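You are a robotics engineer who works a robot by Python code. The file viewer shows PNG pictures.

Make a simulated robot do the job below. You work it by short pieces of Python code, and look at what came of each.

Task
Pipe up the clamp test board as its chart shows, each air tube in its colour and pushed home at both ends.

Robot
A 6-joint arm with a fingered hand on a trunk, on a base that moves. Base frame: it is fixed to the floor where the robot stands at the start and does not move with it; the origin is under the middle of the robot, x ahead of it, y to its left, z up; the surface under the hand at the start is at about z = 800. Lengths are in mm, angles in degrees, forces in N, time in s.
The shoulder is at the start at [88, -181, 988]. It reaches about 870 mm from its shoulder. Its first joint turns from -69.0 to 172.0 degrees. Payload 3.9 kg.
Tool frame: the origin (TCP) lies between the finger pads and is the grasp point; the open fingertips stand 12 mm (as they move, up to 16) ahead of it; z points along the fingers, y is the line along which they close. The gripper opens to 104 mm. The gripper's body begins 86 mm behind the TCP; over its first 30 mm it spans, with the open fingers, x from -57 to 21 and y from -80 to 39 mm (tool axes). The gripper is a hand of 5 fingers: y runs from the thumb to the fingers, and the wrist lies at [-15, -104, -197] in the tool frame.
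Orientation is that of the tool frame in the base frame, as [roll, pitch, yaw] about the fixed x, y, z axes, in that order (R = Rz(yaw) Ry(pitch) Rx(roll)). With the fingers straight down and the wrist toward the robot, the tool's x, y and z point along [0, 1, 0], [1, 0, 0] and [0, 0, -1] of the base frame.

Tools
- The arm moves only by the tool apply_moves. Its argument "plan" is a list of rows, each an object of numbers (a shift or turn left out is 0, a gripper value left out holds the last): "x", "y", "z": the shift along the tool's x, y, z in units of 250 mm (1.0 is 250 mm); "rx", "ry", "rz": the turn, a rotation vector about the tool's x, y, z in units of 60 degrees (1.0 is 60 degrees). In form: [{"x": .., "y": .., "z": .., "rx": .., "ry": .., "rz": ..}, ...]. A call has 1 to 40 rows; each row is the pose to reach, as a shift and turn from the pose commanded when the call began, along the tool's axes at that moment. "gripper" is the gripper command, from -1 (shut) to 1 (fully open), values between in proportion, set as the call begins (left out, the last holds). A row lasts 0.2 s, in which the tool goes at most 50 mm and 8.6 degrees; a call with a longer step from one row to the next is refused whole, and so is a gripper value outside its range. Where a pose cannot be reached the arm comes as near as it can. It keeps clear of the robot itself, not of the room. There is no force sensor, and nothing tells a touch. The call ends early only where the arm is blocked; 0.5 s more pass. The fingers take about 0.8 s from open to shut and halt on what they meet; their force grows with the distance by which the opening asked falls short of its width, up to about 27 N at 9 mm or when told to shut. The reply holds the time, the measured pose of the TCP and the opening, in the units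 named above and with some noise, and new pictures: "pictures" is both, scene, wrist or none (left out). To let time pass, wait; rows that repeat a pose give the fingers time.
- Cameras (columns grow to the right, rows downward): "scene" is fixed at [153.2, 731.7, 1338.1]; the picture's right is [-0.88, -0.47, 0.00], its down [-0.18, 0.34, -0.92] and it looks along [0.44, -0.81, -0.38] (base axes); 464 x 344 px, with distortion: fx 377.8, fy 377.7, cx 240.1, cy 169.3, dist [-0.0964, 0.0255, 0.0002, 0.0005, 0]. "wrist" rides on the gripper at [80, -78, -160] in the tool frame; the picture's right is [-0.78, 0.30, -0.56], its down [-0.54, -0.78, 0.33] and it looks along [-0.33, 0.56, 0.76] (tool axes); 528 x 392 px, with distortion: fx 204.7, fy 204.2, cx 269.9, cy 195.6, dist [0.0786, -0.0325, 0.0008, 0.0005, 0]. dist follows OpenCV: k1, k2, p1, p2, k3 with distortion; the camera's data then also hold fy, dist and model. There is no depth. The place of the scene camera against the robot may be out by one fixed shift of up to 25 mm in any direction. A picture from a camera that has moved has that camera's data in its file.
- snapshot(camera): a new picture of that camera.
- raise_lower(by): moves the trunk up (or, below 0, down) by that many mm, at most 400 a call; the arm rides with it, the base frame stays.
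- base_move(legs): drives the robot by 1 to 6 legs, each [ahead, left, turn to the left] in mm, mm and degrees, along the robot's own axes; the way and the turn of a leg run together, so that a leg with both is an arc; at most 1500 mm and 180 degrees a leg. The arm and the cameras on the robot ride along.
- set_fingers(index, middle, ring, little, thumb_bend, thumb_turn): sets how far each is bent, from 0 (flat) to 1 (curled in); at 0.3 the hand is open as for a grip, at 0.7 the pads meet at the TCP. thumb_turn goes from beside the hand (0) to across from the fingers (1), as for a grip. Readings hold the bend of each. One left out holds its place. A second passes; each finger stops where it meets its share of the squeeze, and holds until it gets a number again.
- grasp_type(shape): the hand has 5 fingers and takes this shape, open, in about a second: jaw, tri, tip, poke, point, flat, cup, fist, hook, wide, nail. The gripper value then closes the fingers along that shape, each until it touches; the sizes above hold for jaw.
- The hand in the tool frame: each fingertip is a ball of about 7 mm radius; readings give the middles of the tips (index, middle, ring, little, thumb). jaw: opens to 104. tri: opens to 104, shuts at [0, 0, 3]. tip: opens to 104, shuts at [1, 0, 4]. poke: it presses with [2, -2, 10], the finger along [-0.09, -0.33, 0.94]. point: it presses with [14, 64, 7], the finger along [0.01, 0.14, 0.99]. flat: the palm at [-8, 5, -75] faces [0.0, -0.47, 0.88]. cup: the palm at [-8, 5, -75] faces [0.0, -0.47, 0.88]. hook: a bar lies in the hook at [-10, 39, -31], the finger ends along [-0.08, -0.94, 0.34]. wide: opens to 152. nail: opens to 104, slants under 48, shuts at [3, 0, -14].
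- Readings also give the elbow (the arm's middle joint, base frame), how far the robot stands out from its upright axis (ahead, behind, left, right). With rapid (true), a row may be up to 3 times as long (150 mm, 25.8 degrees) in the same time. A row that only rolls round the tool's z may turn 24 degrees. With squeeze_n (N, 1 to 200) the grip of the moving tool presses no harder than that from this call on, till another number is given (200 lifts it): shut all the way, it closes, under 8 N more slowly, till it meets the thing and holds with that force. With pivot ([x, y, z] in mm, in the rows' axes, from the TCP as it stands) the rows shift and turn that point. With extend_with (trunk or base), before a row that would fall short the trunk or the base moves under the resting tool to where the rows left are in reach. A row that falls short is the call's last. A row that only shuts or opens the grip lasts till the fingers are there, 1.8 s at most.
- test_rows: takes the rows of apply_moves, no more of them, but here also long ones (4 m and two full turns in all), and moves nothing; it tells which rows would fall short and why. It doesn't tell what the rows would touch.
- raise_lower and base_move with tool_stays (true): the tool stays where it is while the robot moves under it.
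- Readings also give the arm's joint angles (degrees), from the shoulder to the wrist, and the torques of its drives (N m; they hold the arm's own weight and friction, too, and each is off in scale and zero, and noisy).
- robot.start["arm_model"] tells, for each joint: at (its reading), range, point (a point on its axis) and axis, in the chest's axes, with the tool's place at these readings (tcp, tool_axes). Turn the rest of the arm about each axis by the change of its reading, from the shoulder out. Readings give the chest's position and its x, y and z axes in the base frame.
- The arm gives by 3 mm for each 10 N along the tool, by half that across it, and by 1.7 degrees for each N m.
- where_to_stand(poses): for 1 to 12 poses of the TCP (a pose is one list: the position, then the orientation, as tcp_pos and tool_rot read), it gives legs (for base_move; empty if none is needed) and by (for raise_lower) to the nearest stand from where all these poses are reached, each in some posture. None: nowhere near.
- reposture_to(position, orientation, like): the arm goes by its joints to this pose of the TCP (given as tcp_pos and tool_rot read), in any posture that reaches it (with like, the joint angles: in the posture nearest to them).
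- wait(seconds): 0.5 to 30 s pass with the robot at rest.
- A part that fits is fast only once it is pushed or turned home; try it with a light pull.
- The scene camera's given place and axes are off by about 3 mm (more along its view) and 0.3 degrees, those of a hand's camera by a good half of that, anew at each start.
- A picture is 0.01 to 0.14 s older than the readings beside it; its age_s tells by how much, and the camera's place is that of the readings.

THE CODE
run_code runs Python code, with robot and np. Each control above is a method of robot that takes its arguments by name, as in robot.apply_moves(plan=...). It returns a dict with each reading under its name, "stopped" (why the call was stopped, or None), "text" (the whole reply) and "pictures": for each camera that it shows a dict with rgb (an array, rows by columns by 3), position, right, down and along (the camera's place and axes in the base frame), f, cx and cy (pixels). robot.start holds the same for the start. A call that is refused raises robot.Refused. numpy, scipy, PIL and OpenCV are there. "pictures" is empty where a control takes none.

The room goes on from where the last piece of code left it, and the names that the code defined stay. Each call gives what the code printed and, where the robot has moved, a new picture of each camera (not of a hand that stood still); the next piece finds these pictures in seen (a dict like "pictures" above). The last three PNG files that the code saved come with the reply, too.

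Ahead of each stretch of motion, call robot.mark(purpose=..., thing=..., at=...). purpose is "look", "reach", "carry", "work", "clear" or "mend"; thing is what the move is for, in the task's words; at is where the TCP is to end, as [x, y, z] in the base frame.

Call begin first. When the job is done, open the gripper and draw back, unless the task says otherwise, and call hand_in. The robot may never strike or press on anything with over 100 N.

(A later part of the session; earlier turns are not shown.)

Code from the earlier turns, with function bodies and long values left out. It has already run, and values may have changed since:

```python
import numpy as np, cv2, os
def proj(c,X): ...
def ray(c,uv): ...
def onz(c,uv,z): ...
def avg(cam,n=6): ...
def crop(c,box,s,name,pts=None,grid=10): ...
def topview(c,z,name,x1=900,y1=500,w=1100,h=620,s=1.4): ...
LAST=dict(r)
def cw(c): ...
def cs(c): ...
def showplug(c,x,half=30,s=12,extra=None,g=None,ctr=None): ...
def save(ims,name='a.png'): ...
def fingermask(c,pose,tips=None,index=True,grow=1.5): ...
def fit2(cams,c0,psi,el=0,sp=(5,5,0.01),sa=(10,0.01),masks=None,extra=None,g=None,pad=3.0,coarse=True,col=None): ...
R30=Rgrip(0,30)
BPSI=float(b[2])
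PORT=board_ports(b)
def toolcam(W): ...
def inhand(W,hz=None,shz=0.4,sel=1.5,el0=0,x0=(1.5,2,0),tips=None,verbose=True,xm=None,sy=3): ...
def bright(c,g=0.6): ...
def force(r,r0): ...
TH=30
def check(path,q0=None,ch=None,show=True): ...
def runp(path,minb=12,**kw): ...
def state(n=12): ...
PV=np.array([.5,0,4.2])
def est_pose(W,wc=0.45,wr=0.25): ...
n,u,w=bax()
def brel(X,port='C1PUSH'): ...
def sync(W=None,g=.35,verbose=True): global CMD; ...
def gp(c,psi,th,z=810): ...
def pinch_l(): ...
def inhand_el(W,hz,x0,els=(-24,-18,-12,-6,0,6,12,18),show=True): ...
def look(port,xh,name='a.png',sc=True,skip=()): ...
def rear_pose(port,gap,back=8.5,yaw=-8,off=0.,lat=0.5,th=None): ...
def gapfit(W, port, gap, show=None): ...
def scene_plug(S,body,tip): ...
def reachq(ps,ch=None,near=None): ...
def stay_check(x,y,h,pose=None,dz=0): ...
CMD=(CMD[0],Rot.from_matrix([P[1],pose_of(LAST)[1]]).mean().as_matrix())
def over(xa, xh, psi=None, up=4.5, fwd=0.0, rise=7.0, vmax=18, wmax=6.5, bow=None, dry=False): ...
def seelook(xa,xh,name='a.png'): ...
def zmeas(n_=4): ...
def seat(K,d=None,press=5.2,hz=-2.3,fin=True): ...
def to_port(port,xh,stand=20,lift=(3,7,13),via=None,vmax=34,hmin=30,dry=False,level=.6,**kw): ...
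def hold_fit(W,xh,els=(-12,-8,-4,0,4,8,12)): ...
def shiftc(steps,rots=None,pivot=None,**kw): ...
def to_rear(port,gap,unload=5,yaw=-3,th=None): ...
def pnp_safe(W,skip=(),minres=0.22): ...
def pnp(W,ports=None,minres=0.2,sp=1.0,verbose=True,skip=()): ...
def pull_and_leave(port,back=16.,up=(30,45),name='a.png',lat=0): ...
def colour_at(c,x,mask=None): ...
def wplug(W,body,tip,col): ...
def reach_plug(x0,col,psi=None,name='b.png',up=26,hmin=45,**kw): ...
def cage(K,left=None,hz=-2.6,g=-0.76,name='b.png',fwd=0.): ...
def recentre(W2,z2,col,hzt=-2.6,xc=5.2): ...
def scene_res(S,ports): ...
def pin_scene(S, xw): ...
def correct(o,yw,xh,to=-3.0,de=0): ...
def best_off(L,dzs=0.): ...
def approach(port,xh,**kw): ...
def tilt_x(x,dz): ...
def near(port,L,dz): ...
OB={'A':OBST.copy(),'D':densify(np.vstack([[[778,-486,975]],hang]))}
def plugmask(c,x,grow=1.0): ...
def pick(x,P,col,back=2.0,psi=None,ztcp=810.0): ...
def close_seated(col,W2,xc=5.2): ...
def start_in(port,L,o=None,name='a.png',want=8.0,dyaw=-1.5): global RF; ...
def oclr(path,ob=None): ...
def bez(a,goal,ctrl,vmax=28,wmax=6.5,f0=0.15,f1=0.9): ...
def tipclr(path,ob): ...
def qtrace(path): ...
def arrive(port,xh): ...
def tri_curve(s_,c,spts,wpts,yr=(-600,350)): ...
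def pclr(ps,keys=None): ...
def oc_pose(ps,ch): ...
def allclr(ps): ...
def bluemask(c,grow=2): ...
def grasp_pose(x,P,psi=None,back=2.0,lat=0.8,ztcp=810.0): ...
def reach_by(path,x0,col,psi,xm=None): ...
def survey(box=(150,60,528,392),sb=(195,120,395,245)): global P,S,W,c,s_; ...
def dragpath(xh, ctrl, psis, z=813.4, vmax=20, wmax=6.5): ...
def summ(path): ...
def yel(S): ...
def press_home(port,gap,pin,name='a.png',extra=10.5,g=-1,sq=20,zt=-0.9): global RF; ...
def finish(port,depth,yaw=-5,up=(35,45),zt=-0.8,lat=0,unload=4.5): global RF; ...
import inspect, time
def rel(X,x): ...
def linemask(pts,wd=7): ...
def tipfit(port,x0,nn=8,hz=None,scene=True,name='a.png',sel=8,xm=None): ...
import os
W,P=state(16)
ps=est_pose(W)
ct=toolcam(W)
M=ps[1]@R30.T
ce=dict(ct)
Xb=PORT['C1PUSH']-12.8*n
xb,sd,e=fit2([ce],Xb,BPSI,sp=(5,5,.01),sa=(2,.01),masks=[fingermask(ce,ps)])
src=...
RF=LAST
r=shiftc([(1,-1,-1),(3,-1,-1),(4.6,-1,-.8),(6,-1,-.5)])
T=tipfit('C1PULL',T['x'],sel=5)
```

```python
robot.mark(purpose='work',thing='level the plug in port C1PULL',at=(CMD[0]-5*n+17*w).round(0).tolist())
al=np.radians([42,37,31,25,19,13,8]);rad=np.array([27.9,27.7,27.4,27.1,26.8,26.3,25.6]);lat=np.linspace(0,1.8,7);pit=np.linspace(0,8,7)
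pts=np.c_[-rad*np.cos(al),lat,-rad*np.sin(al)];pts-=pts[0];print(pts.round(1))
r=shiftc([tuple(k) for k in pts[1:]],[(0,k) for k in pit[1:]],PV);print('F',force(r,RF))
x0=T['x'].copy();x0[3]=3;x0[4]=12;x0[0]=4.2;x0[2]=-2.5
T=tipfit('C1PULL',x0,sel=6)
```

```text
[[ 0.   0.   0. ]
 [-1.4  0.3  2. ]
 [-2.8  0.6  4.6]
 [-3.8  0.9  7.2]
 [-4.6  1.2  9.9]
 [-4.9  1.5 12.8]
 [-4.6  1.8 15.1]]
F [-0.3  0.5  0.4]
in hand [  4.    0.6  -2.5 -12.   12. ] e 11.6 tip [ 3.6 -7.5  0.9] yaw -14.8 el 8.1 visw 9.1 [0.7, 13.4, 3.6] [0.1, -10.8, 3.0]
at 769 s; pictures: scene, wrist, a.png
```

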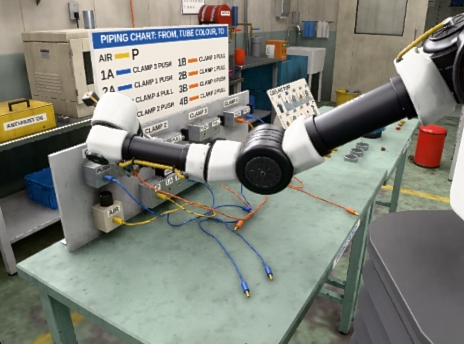

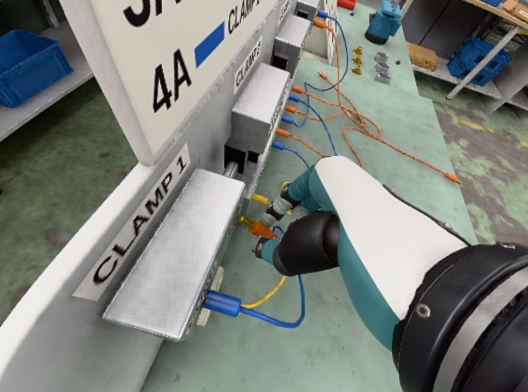

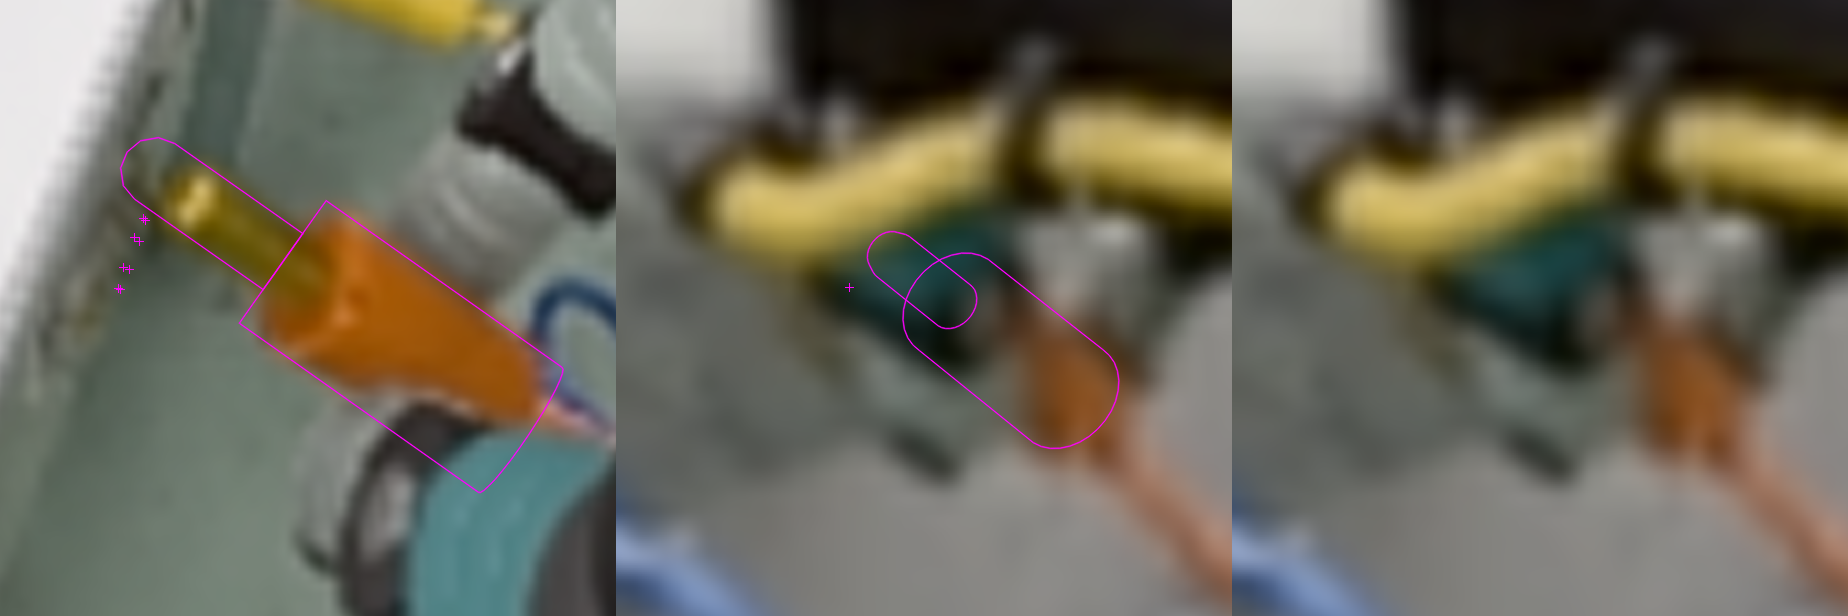

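```python
T=tipfit('C1PULL',[3.8,.4,-1.6,5,44],nn=20,sel=8)
W=avg('wrist',40);save([crop(bright(W,.7),(226,200,270,244),22,None,None,0)],'b.png')
```

```text
in hand [ 4.   0.7 -1.6  9.9 46.8] e 9.1 tip [-2.2  1.3 15.8] yaw 6.4 el 42.7 visw 9.5 [0.7, 13.4, 3.6] [0.1, -10.8, 3.0]
at 769 s; pictures: a.png, b.png
```

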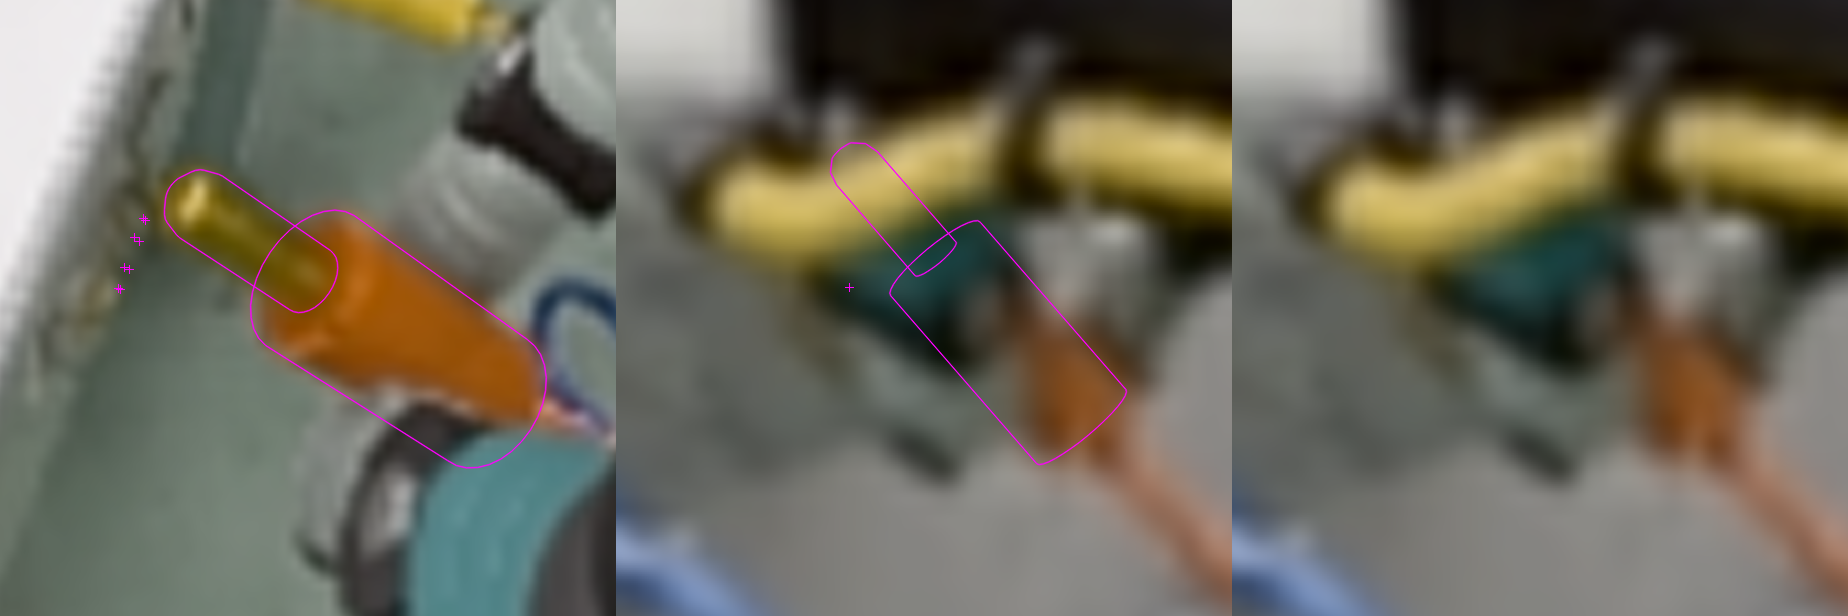

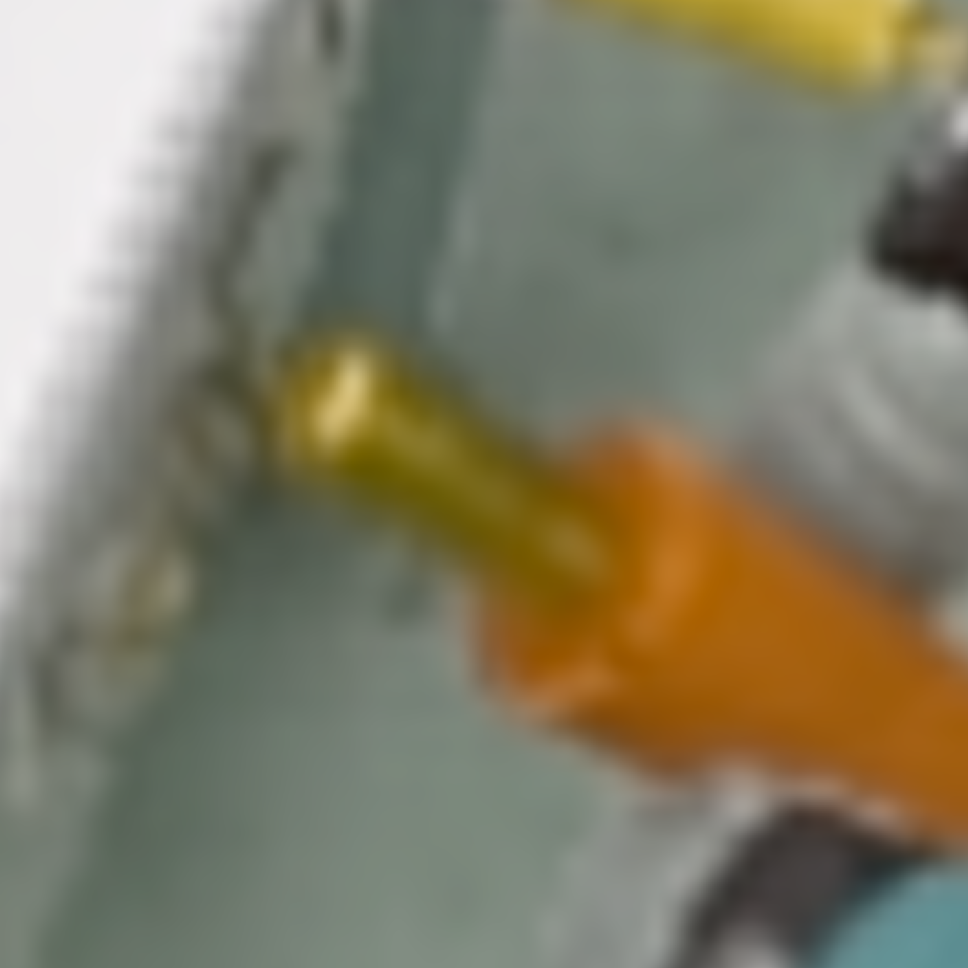

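```python
S=avg('scene',20);s_=cs(S)
pts=[PORT['C1PULL']+a*u+b*w for a in (-25,0,30,60,90) for b in (-30,-25,-20,30,35,40)]
crop(bright(s_,.8),(70,140,170,210),14,'a.png',proj(s_,pts),10)
```

```text
at 769 s; pictures: a.png
```

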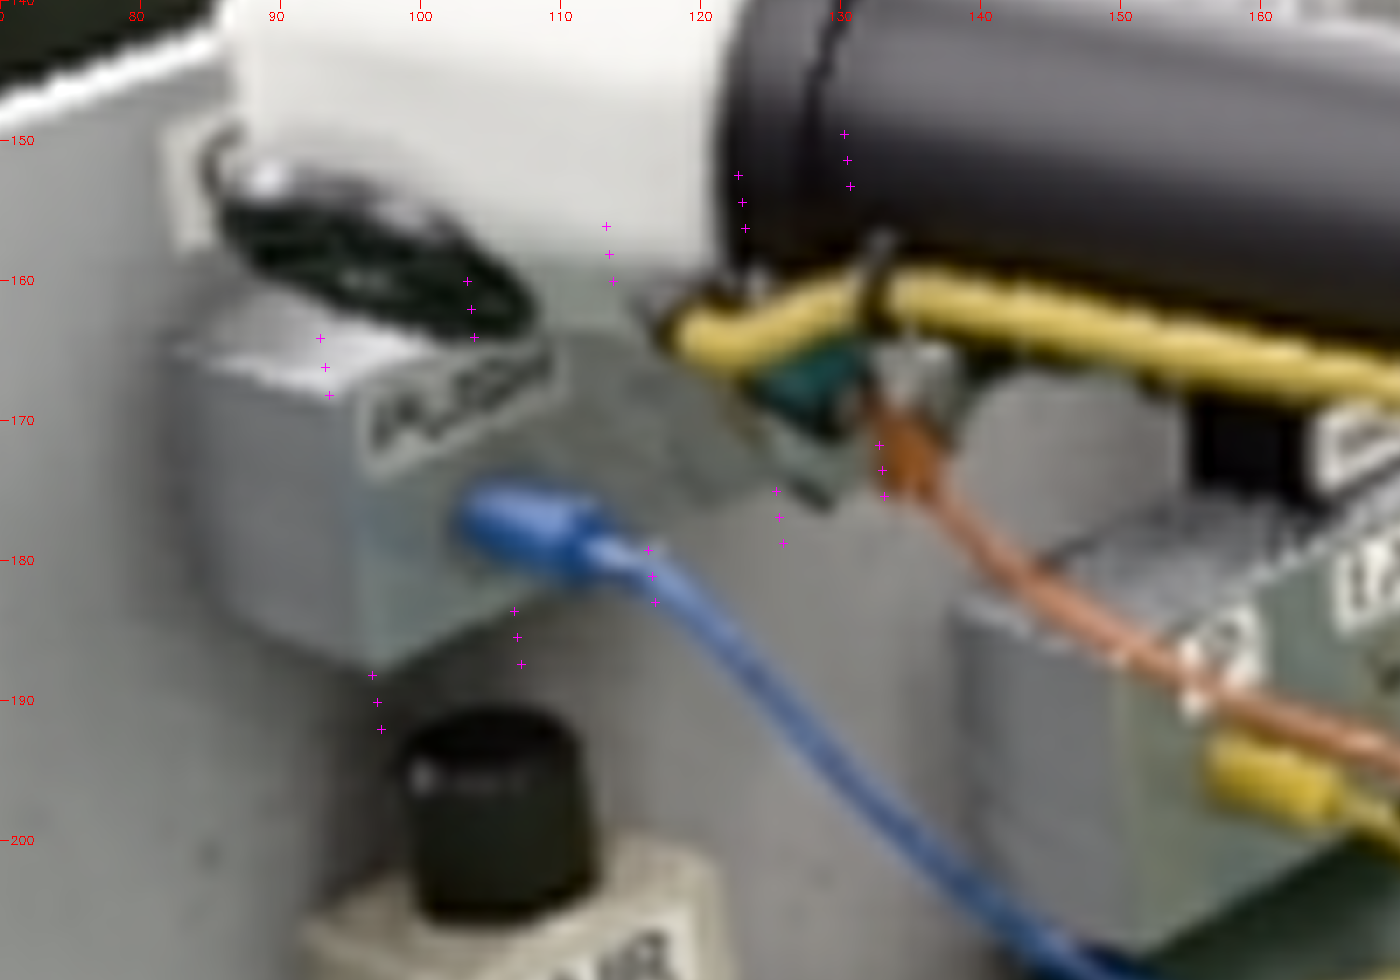

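```python
HOFF=0.5*n-1.2*u
ps=est_pose(T['W']);pin=brel(ps[0]+HOFF+ps[1]@PV,'C1PULL');print(pin,PV)
tg=np.array([[-28,-3,-14],[-28,-8,-30],[-25,-12,-43],[-18,-12,-45]])
steps=[tuple(k-pin) for k in tg]
path=[(CMD[0]+s[0]*n+s[1]*u+s[2]*w,CMD[1]) for s in steps];check(path);print(oclr(path).round(0),allclr(path[-1]))
robot.mark(purpose='mend',thing='level the plug under the edge of CLAMP 1',at=path[-1][0].round(0).tolist())
r=shiftc(steps[:3],gripper=-1,squeeze_n=12)
T2=tipfit('C1PULL',T['x'],sel=8)
```

```text
[-27.1  -1.2  -3.5] [0.5 0.  4.2]
rows 4 ikerr 0.0 margin 24 sv 48 dq 5 board 10 table 138 q end [ 53.  15.   0.  35. -34. -84. 123.]
[19. 21. 14. 12.] ([53.0, 15.0, 0.0, 35.0, -34.0, -84.0, 123.0], 'mg 31 sv 49 board 10 table 122', {10: (12, [773.0, 174.0, 972.0])})
in hand [ 3.9 -0.1 -1.6 -0.9 45.6] e 7.1 tip [ -2.3 -13.  -24.1] yaw -3.7 el 41.5 visw 9.2 [1.2, 11.7, 4.3] [1.0, -10.0, 3.1]
at 770 s; pictures: scene, wrist, a.png
```

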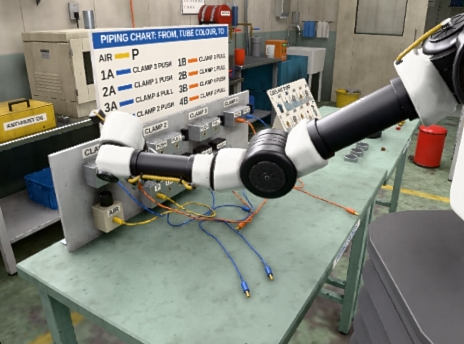

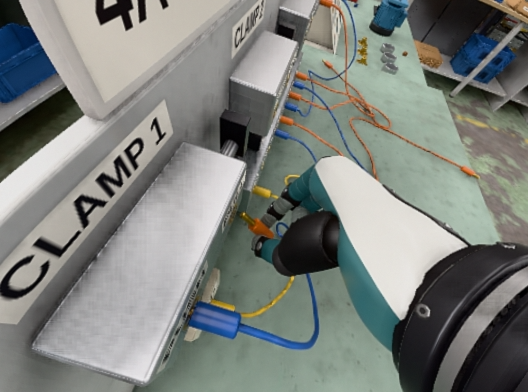

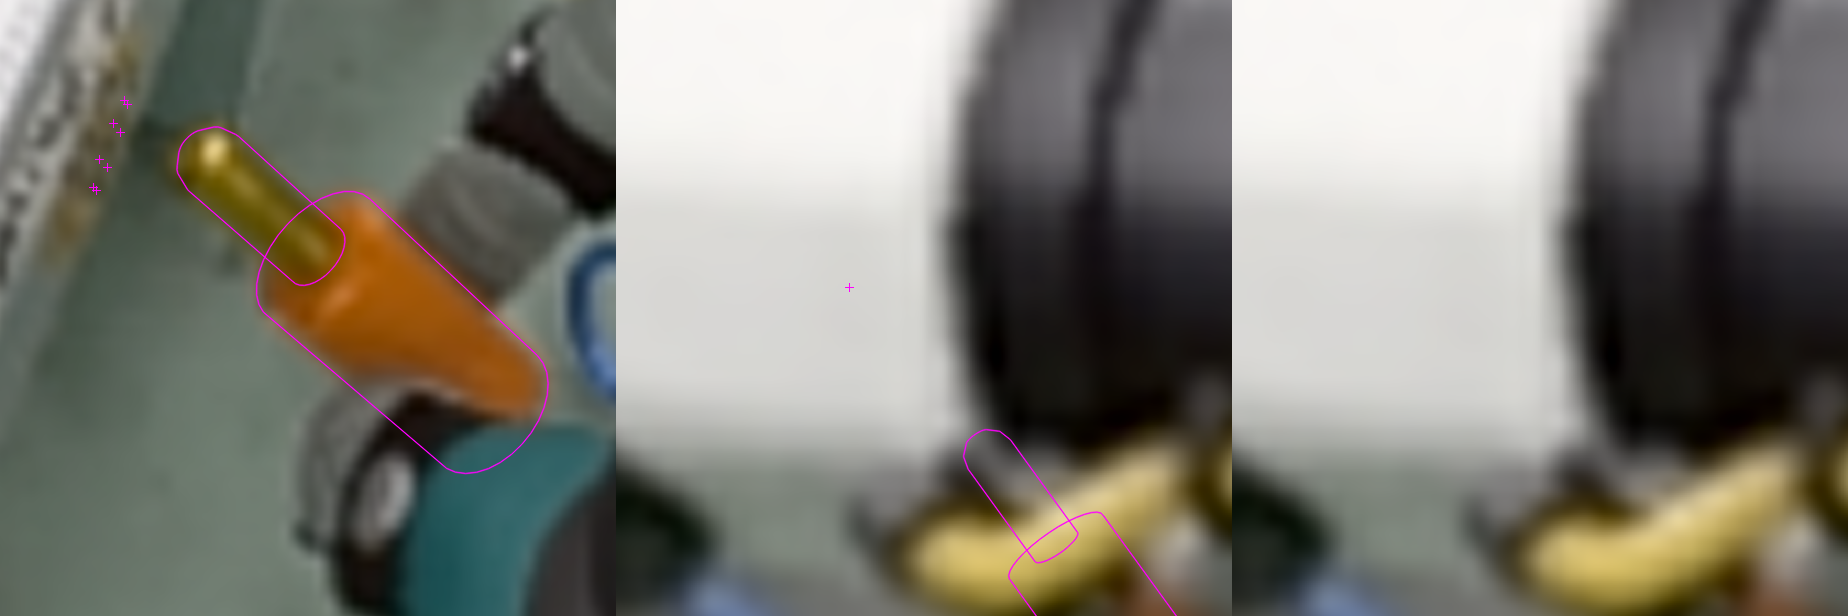

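```python
ps=est_pose(T2['W']);pin=brel(ps[0]+HOFF+ps[1]@PV,'C1PULL');print(pin);RF=LAST
tg=np.array([[-21,-12,-45],[-16.5,-12,-44],[-16.5,-12,-39],[-17.5,-11,-33],[-19,-10,-27],[-21,-9,-22],[-23,-8,-20]])
r=shiftc([tuple(k-pin) for k in tg]);print('F',force(r,RF),r['fingertips'][0],r['fingertips'][4])
W,P=state(6);x,ct,m=inhand(W,hz=-2,x0=(4,0,0),el0=0,sel=20);save([showplug(bright(ct,.8),x,34,12,ctr=(252,232))],'a.png')
```

```text
[-26.2 -11.6 -43.1]
F [-0.8  1.2  1.2] [1.3, 6.4, 4.1] [-0.4, -4.9, 3.2]
in hand [15.4  5.8 -2.  -2.8  3. ] tip [44.2  4.4 -0.5] e 4.8
at 772 s; pictures: scene, wrist, a.png
```

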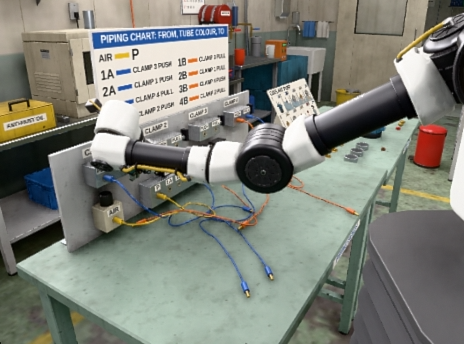

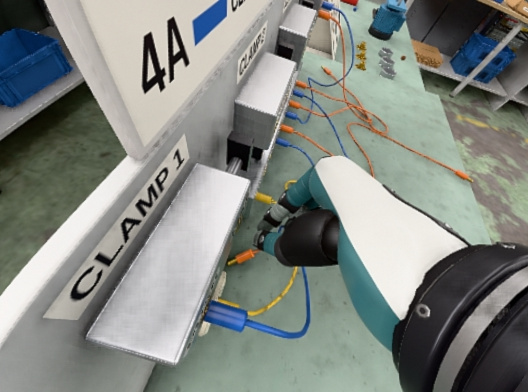

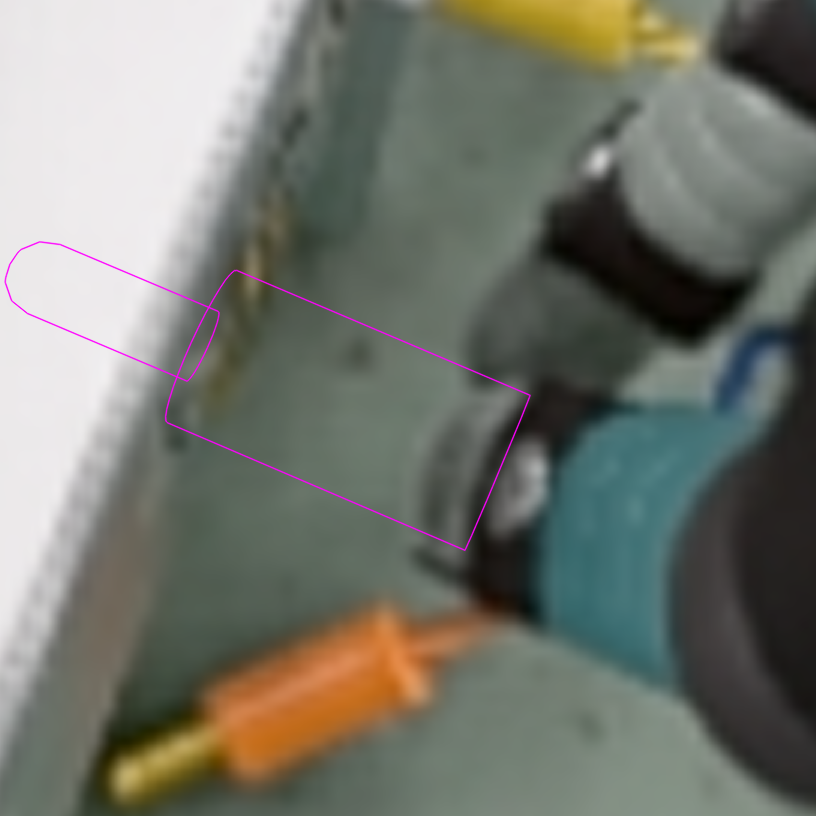

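```python
W,P=state(12);S=avg('scene',30);c=cw(W);s_=cs(S)
crop(bright(c,.8),(170,130,380,350),5.5,'a.png',None,10)
crop(bright(s_,.85),(90,150,300,280),8,'b.png',None,10)
print(P[0])
```

```text
[784.3 105.6 959.1]
at 772 s; pictures: a.png, b.png
```

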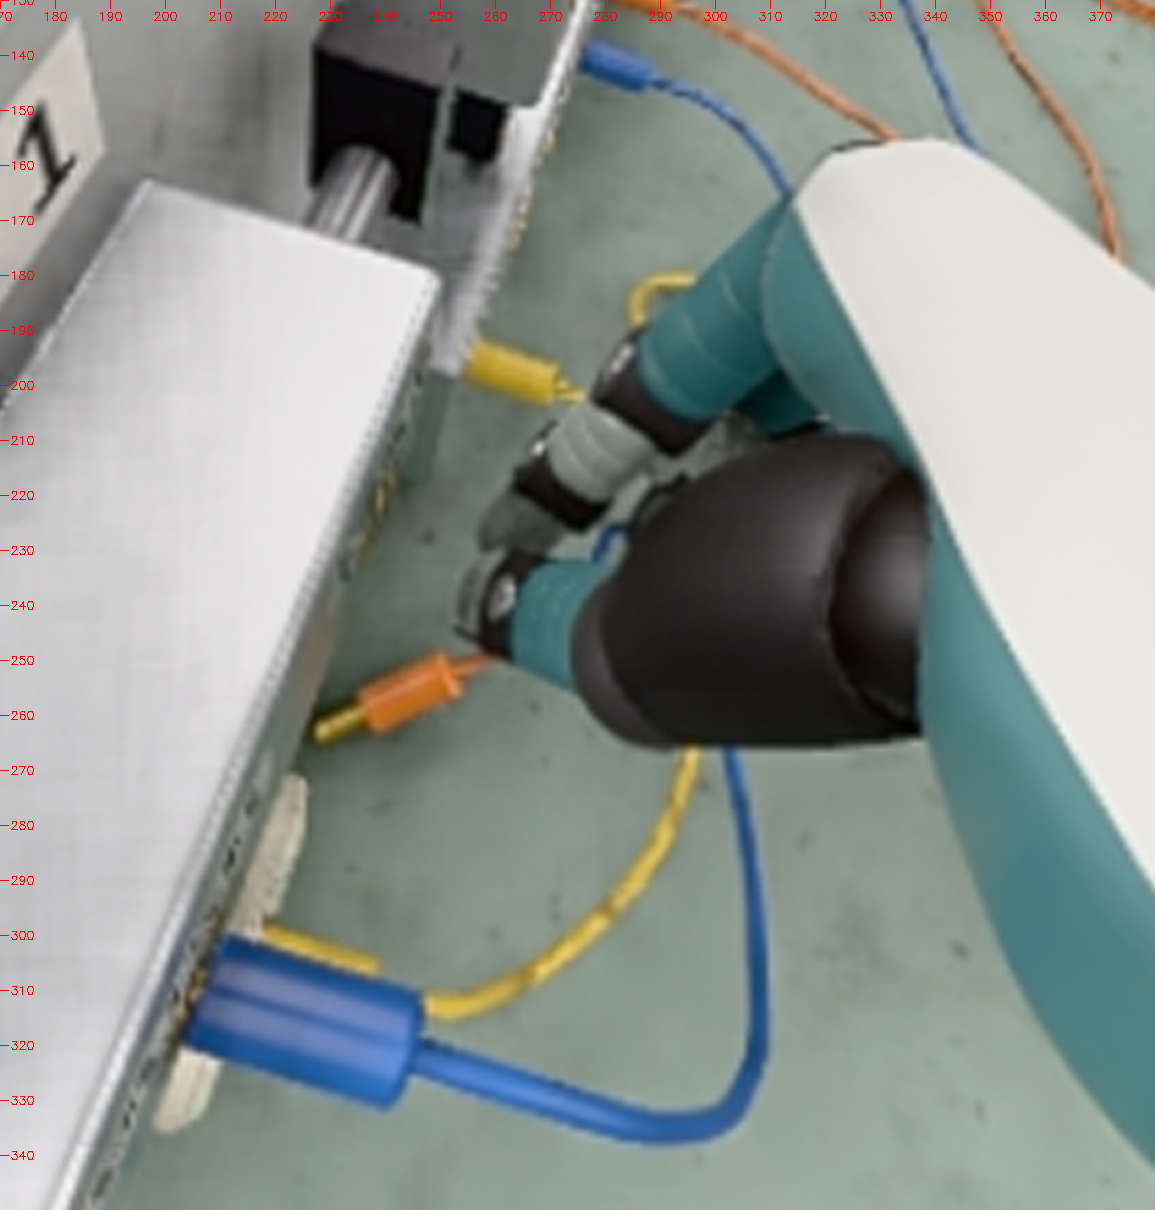

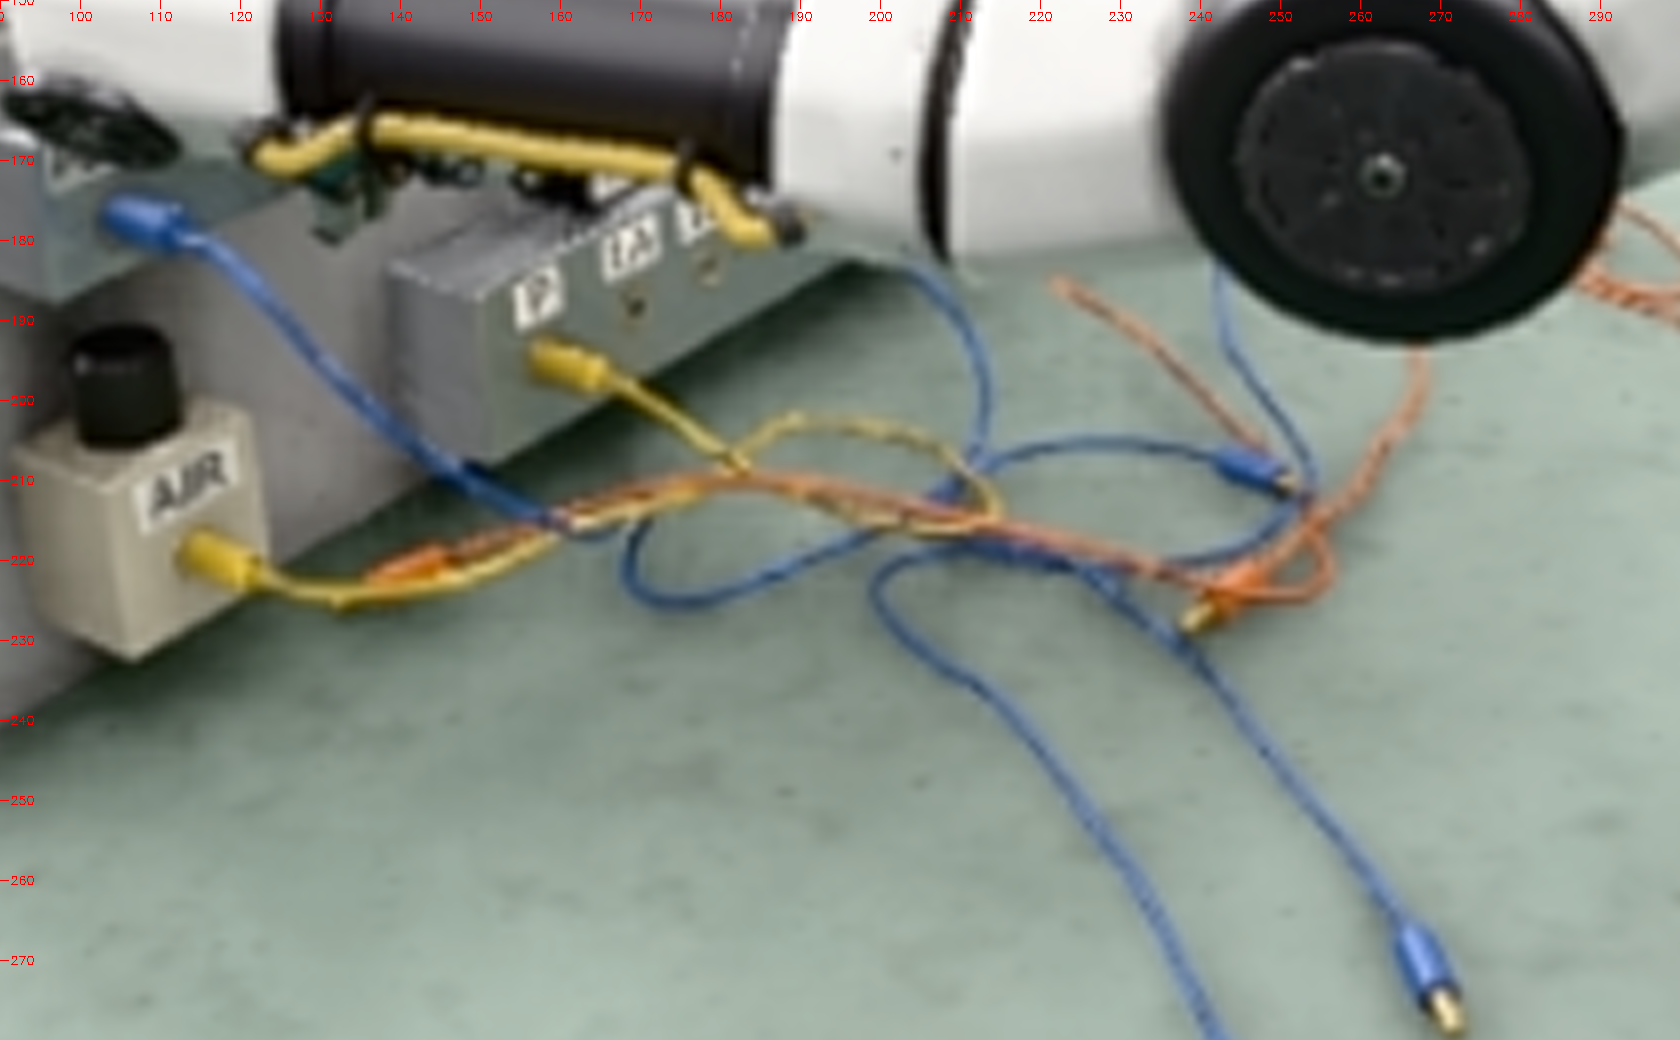

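```python
xE=wplug(W,(244,256),(228,263.5),'orange')
sp_=[(146,219),(162,214),(180,210),(200,212),(215,216),(228,219),(240,222),(252,225)]
for uv,z in zip(sp_,[808,822,835,833,825,818,815,808]):print(uv,onz(s_,[uv],z)[0].round(0),onz(s_,[uv],z+10)[0].round(0))
print(OB['Y'].round(0)[::2].tolist())
for b,t in [((267,269.5),(271,278)),((245,286),(247.5,296)),((243,223),(238,228)),((246,208.5),(252,211)),((350,210),(358,214))]:
    try:scene_plug(s_,b,t)
    except Exception as ex:print(ex)
topview(s_,803,'c.png',x1=860,y1=350,w=900,h=560,s=1.6)
```

```text
plug [794.1  89.   39.2] sd [0.2 0.1 0.4] e 6.4 colour o !!! NOT FOUND
(146, 219) [801.  64. 808.] [789.  77. 818.]
(162, 214) [764.  40. 822.] [752.  53. 832.]
(180, 210) [720.  16. 835.] [708.  31. 845.]
(200, 212) [668.  -4. 833.] [658.  11. 843.]
(215, 216) [629. -17. 825.] [620.  -2. 835.]
(228, 219) [597. -31. 818.] [588. -16. 828.]
(240, 222) [564. -37. 815.] [556. -22. 825.]
(252, 225) [534. -49. 808.] [527. -34. 818.]
[[804.0, 4.0, 855.0], [784.0, 4.0, 854.0], [765.0, 3.0, 851.0], [745.0, 0.0, 848.0], [727.0, -4.0, 843.0], [708.0, -8.0, 838.0], [690.0, -15.0, 833.0], [674.0, -25.0, 828.0], [657.0, -34.0, 823.0], [664.0, -50.0, 823.0], [675.0, -67.0, 825.0], [689.0, -72.0, 828.0], [708.0, -66.0, 832.0], [725.0, -59.0, 836.0], [728.0, -40.0, 839.0], [732.0, -20.0, 842.0], [735.0, -1.0, 845.0], [736.0, 19.0, 846.0], [737.0, 39.0, 847.0], [739.0, 58.0, 849.0], [740.0, 78.0, 850.0], [746.0, 97.0, 851.0], [753.0, 115.0, 852.0], [760.0, 134.0, 853.0], [767.0, 152.0, 854.0], [782.0, 161.0, 854.0], [802.0, 162.0, 855.0]]
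plug [416.7 105.9 132.3] sd [0.4 0.4 0.8] e 5.8
plug [436.8 177.5 132.5] sd [0.3 0.4 0.7] e 6.4
plug [556.2 -48.9  81.3] sd [0.3 0.8 1.3] e 11.6
plug [ 590.9 -124.7  171.2] sd [1.1 0.9 3.4] e 12.2
plug [ 322.4 -257.9  153.9] sd [0.7 0.6 1.9] e 4.1
at 772 s; pictures: c.png
```

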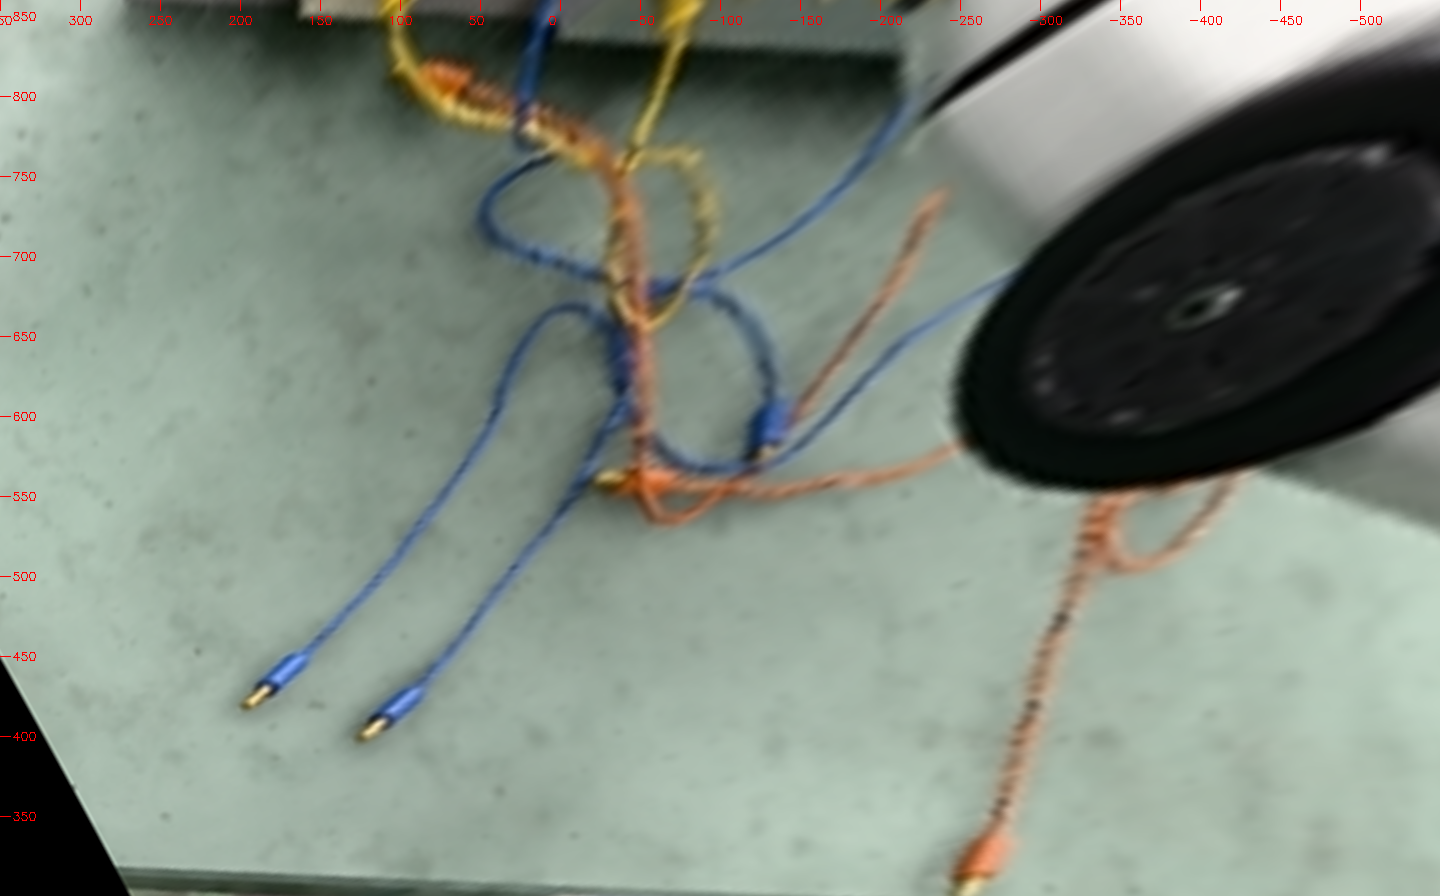

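```python
def tri_pt(cams,uvs):
    A=np.zeros((3,3));b=np.zeros(3)
    for cc,uv in zip(cams,uvs):
        d=ray(cc,[uv])[0];d=d/np.linalg.norm(d);M=np.eye(3)-np.outer(d,d);A+=M;b+=M@cc['position']
    X=np.linalg.solve(A,b);return X,[np.round(proj(cc,[X])[0]-uv,1) for cc,uv in zip(cams,uvs)]
print(tri_pt([c,s_],[(252,252.5),(145.5,219)]),tri_pt([c,s_],[(236.5,259.5),(136.5,222)]),tri_pt([c,s_],[(227.5,264),(131,225)]))
Xc,_=tri_pt([c,s_],[(244,256),(141,220.7)])
xe,sd,e=fit2([c,s_],Xc,39,el=-15,sp=(4,4,4),sa=(8,10),masks=[fingermask(c,P),None],coarse=False);print(xe,sd,e)
save([showplug(bright(c,.8),xe,30,12),showplug(bright(s_,.8),xe,20,18)],'a.png')
crop(bright(s_,.85),(125,195,225,235),18,'b.png',None,10)
```

```text
(array([784.1,  85.1, 822.9]), [array([ 0.6, -0.5]), array([-0.4,  0.2])]) (array([803.9,  99.2, 815.4]), [array([ 0.5, -0.4]), array([-0.4,  0.1])]) (array([815.7, 107.7, 807.4]), [array([ 0. , -0.1]), array([-0.,  0.])])
[793.7  91.  814.7  35.5 -15.7] [0.1 0.1 0.3 0.5 1.1] 8.979538816253354
at 772 s; pictures: a.png, b.png
```

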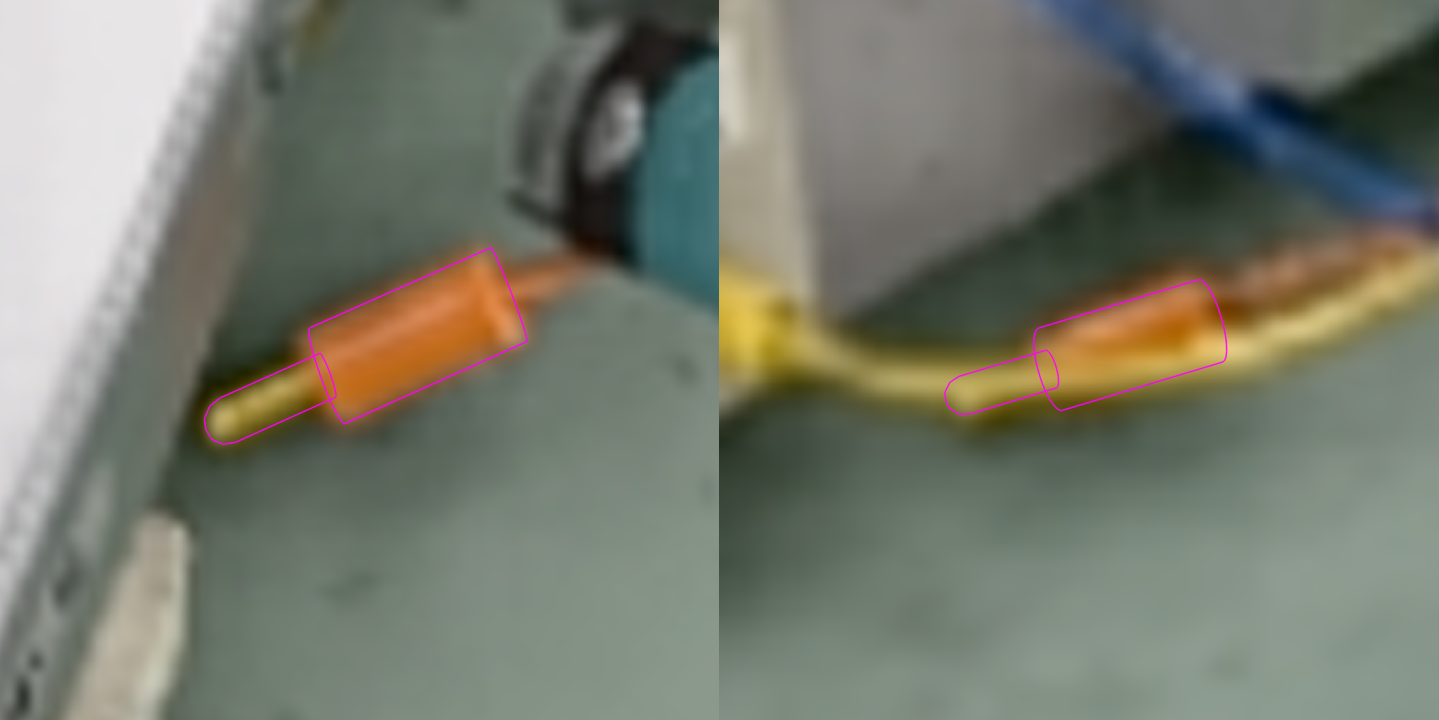

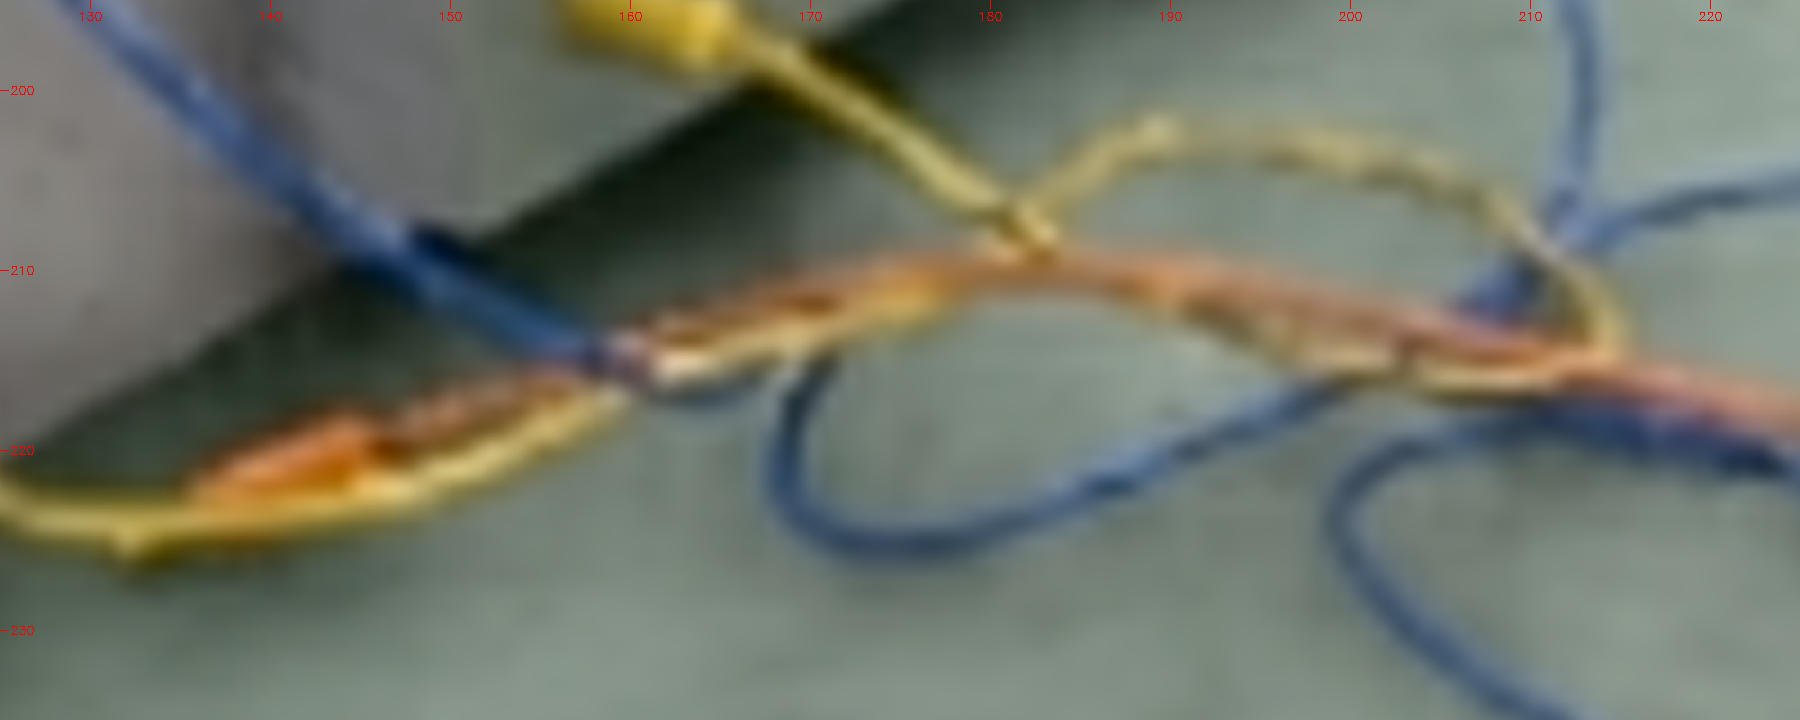

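```python
sync(W);xEh=xe.copy()
g=gp((700,8),22,TH,882)
path=bez(CMD,g,[(745,95,962),(705,40,940)],24,6,0.15,0.9);qtrace(path);ok=summ(path);print(allclr(gp((700,8),22,TH,846)))
robot.mark(purpose='mend',thing='orange tube from 2B, to lift its dropped plug out',at=gp((700,8),22,TH,846)[0].round(0).tolist())
if ok:
    r=runp(path,minb=8,gripper=-0.6);survey(box=(130,120,400,360),sb=(110,160,290,260))
```

```text
measured - commanded [-0.1 -1.2 -0. ]
[773. 102. 959.] [-5. 24. -0.] [ 49.  15.   0.  47. -33. -91. 119.] [ 0. 24. 67.  5.]
[755.  90. 956.] [-4. 24. -0.] [ 43.  17.   0.  57. -31. -94. 116.] [ 0. 21. 80. 10.]
[739.  76. 950.] [ 0. 25.  0.] [ 35.  19.   0.  68. -27. -94. 112.] [ 0. 21. 91. 10.]
[727.  62. 942.] [ 6. 26.  0.] [ 29.  22.   0.  76. -22. -92. 109.] [ 0. 23. 95.  8.]
[717.  49. 932.] [11. 26.  0.] [ 22.  26.   0.  82. -17. -89. 108.] [ 0. 26. 94.  6.]
[709.  35. 919.] [16. 27.  0.] [ 16.  30.   0.  86. -12. -84. 107.] [ 0. 31. 91.  6.]
[702.  21. 903.] [21. 28.  0.] [ 10.  34.   0.  88.  -7. -78. 107.] [ 0. 37. 90.  6.]
[699.  12. 890.] [22. 28. -0.] [  8.  35.   0.  88.  -6. -75. 108.] [ 0. 40. 90.  3.]
[698.   7. 882.] [22. 28. -0.] [  7.  35.   0.  87.  -6. -74. 109.] [ 0. 41. 91.  1.]
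rows 9 ikerr 0.0 margin 21 sv 67 dq 10 board 25 table 86 q end [  7.  35.   0.  87.  -6. -74. 109.]
obst 26.0 pin 35
([7.0, 32.0, 0.0, 81.0, -9.0, -68.0, 110.0], 'mg 47 sv 97 board 86 table 35', {0: (-2, [708.0, -8.0, 838.0]), 2: (18, [708.0, -8.0, 838.0])})
rows 9 ikerr 0.0 margin 21 sv 67 dq 10 board 25 table 86 q end [  7.  35.   0.  87.  -6. -74. 109.]
t 774.8 tcp [698.6, 6.6, 881.7] rot [-179.4, -27.9, 21.3] open 21.1 stopped None
  q [7.0, 35.0, 0.0, 87.4, -6.0, -74.4, 109.1] base [22.1, 281.5, 28.3] trunk [-384.0, 73.0]
  bend [0.62, 0.93, 0.95, 0.96, 0.62, 1.0] tips [[0.6, 16.8, 4.0], [-8.6, -2.8, -47.2], [-24.5, -6.9, -55.2], [-36.0, -8.1, -61.6], [0.4, -17.3, 3.2]]
[699.6   6.3 883. ] [22.1, 281.5, 28.3]
at 775 s; pictures: scene, wrist, a.png, b.png, c.png
```

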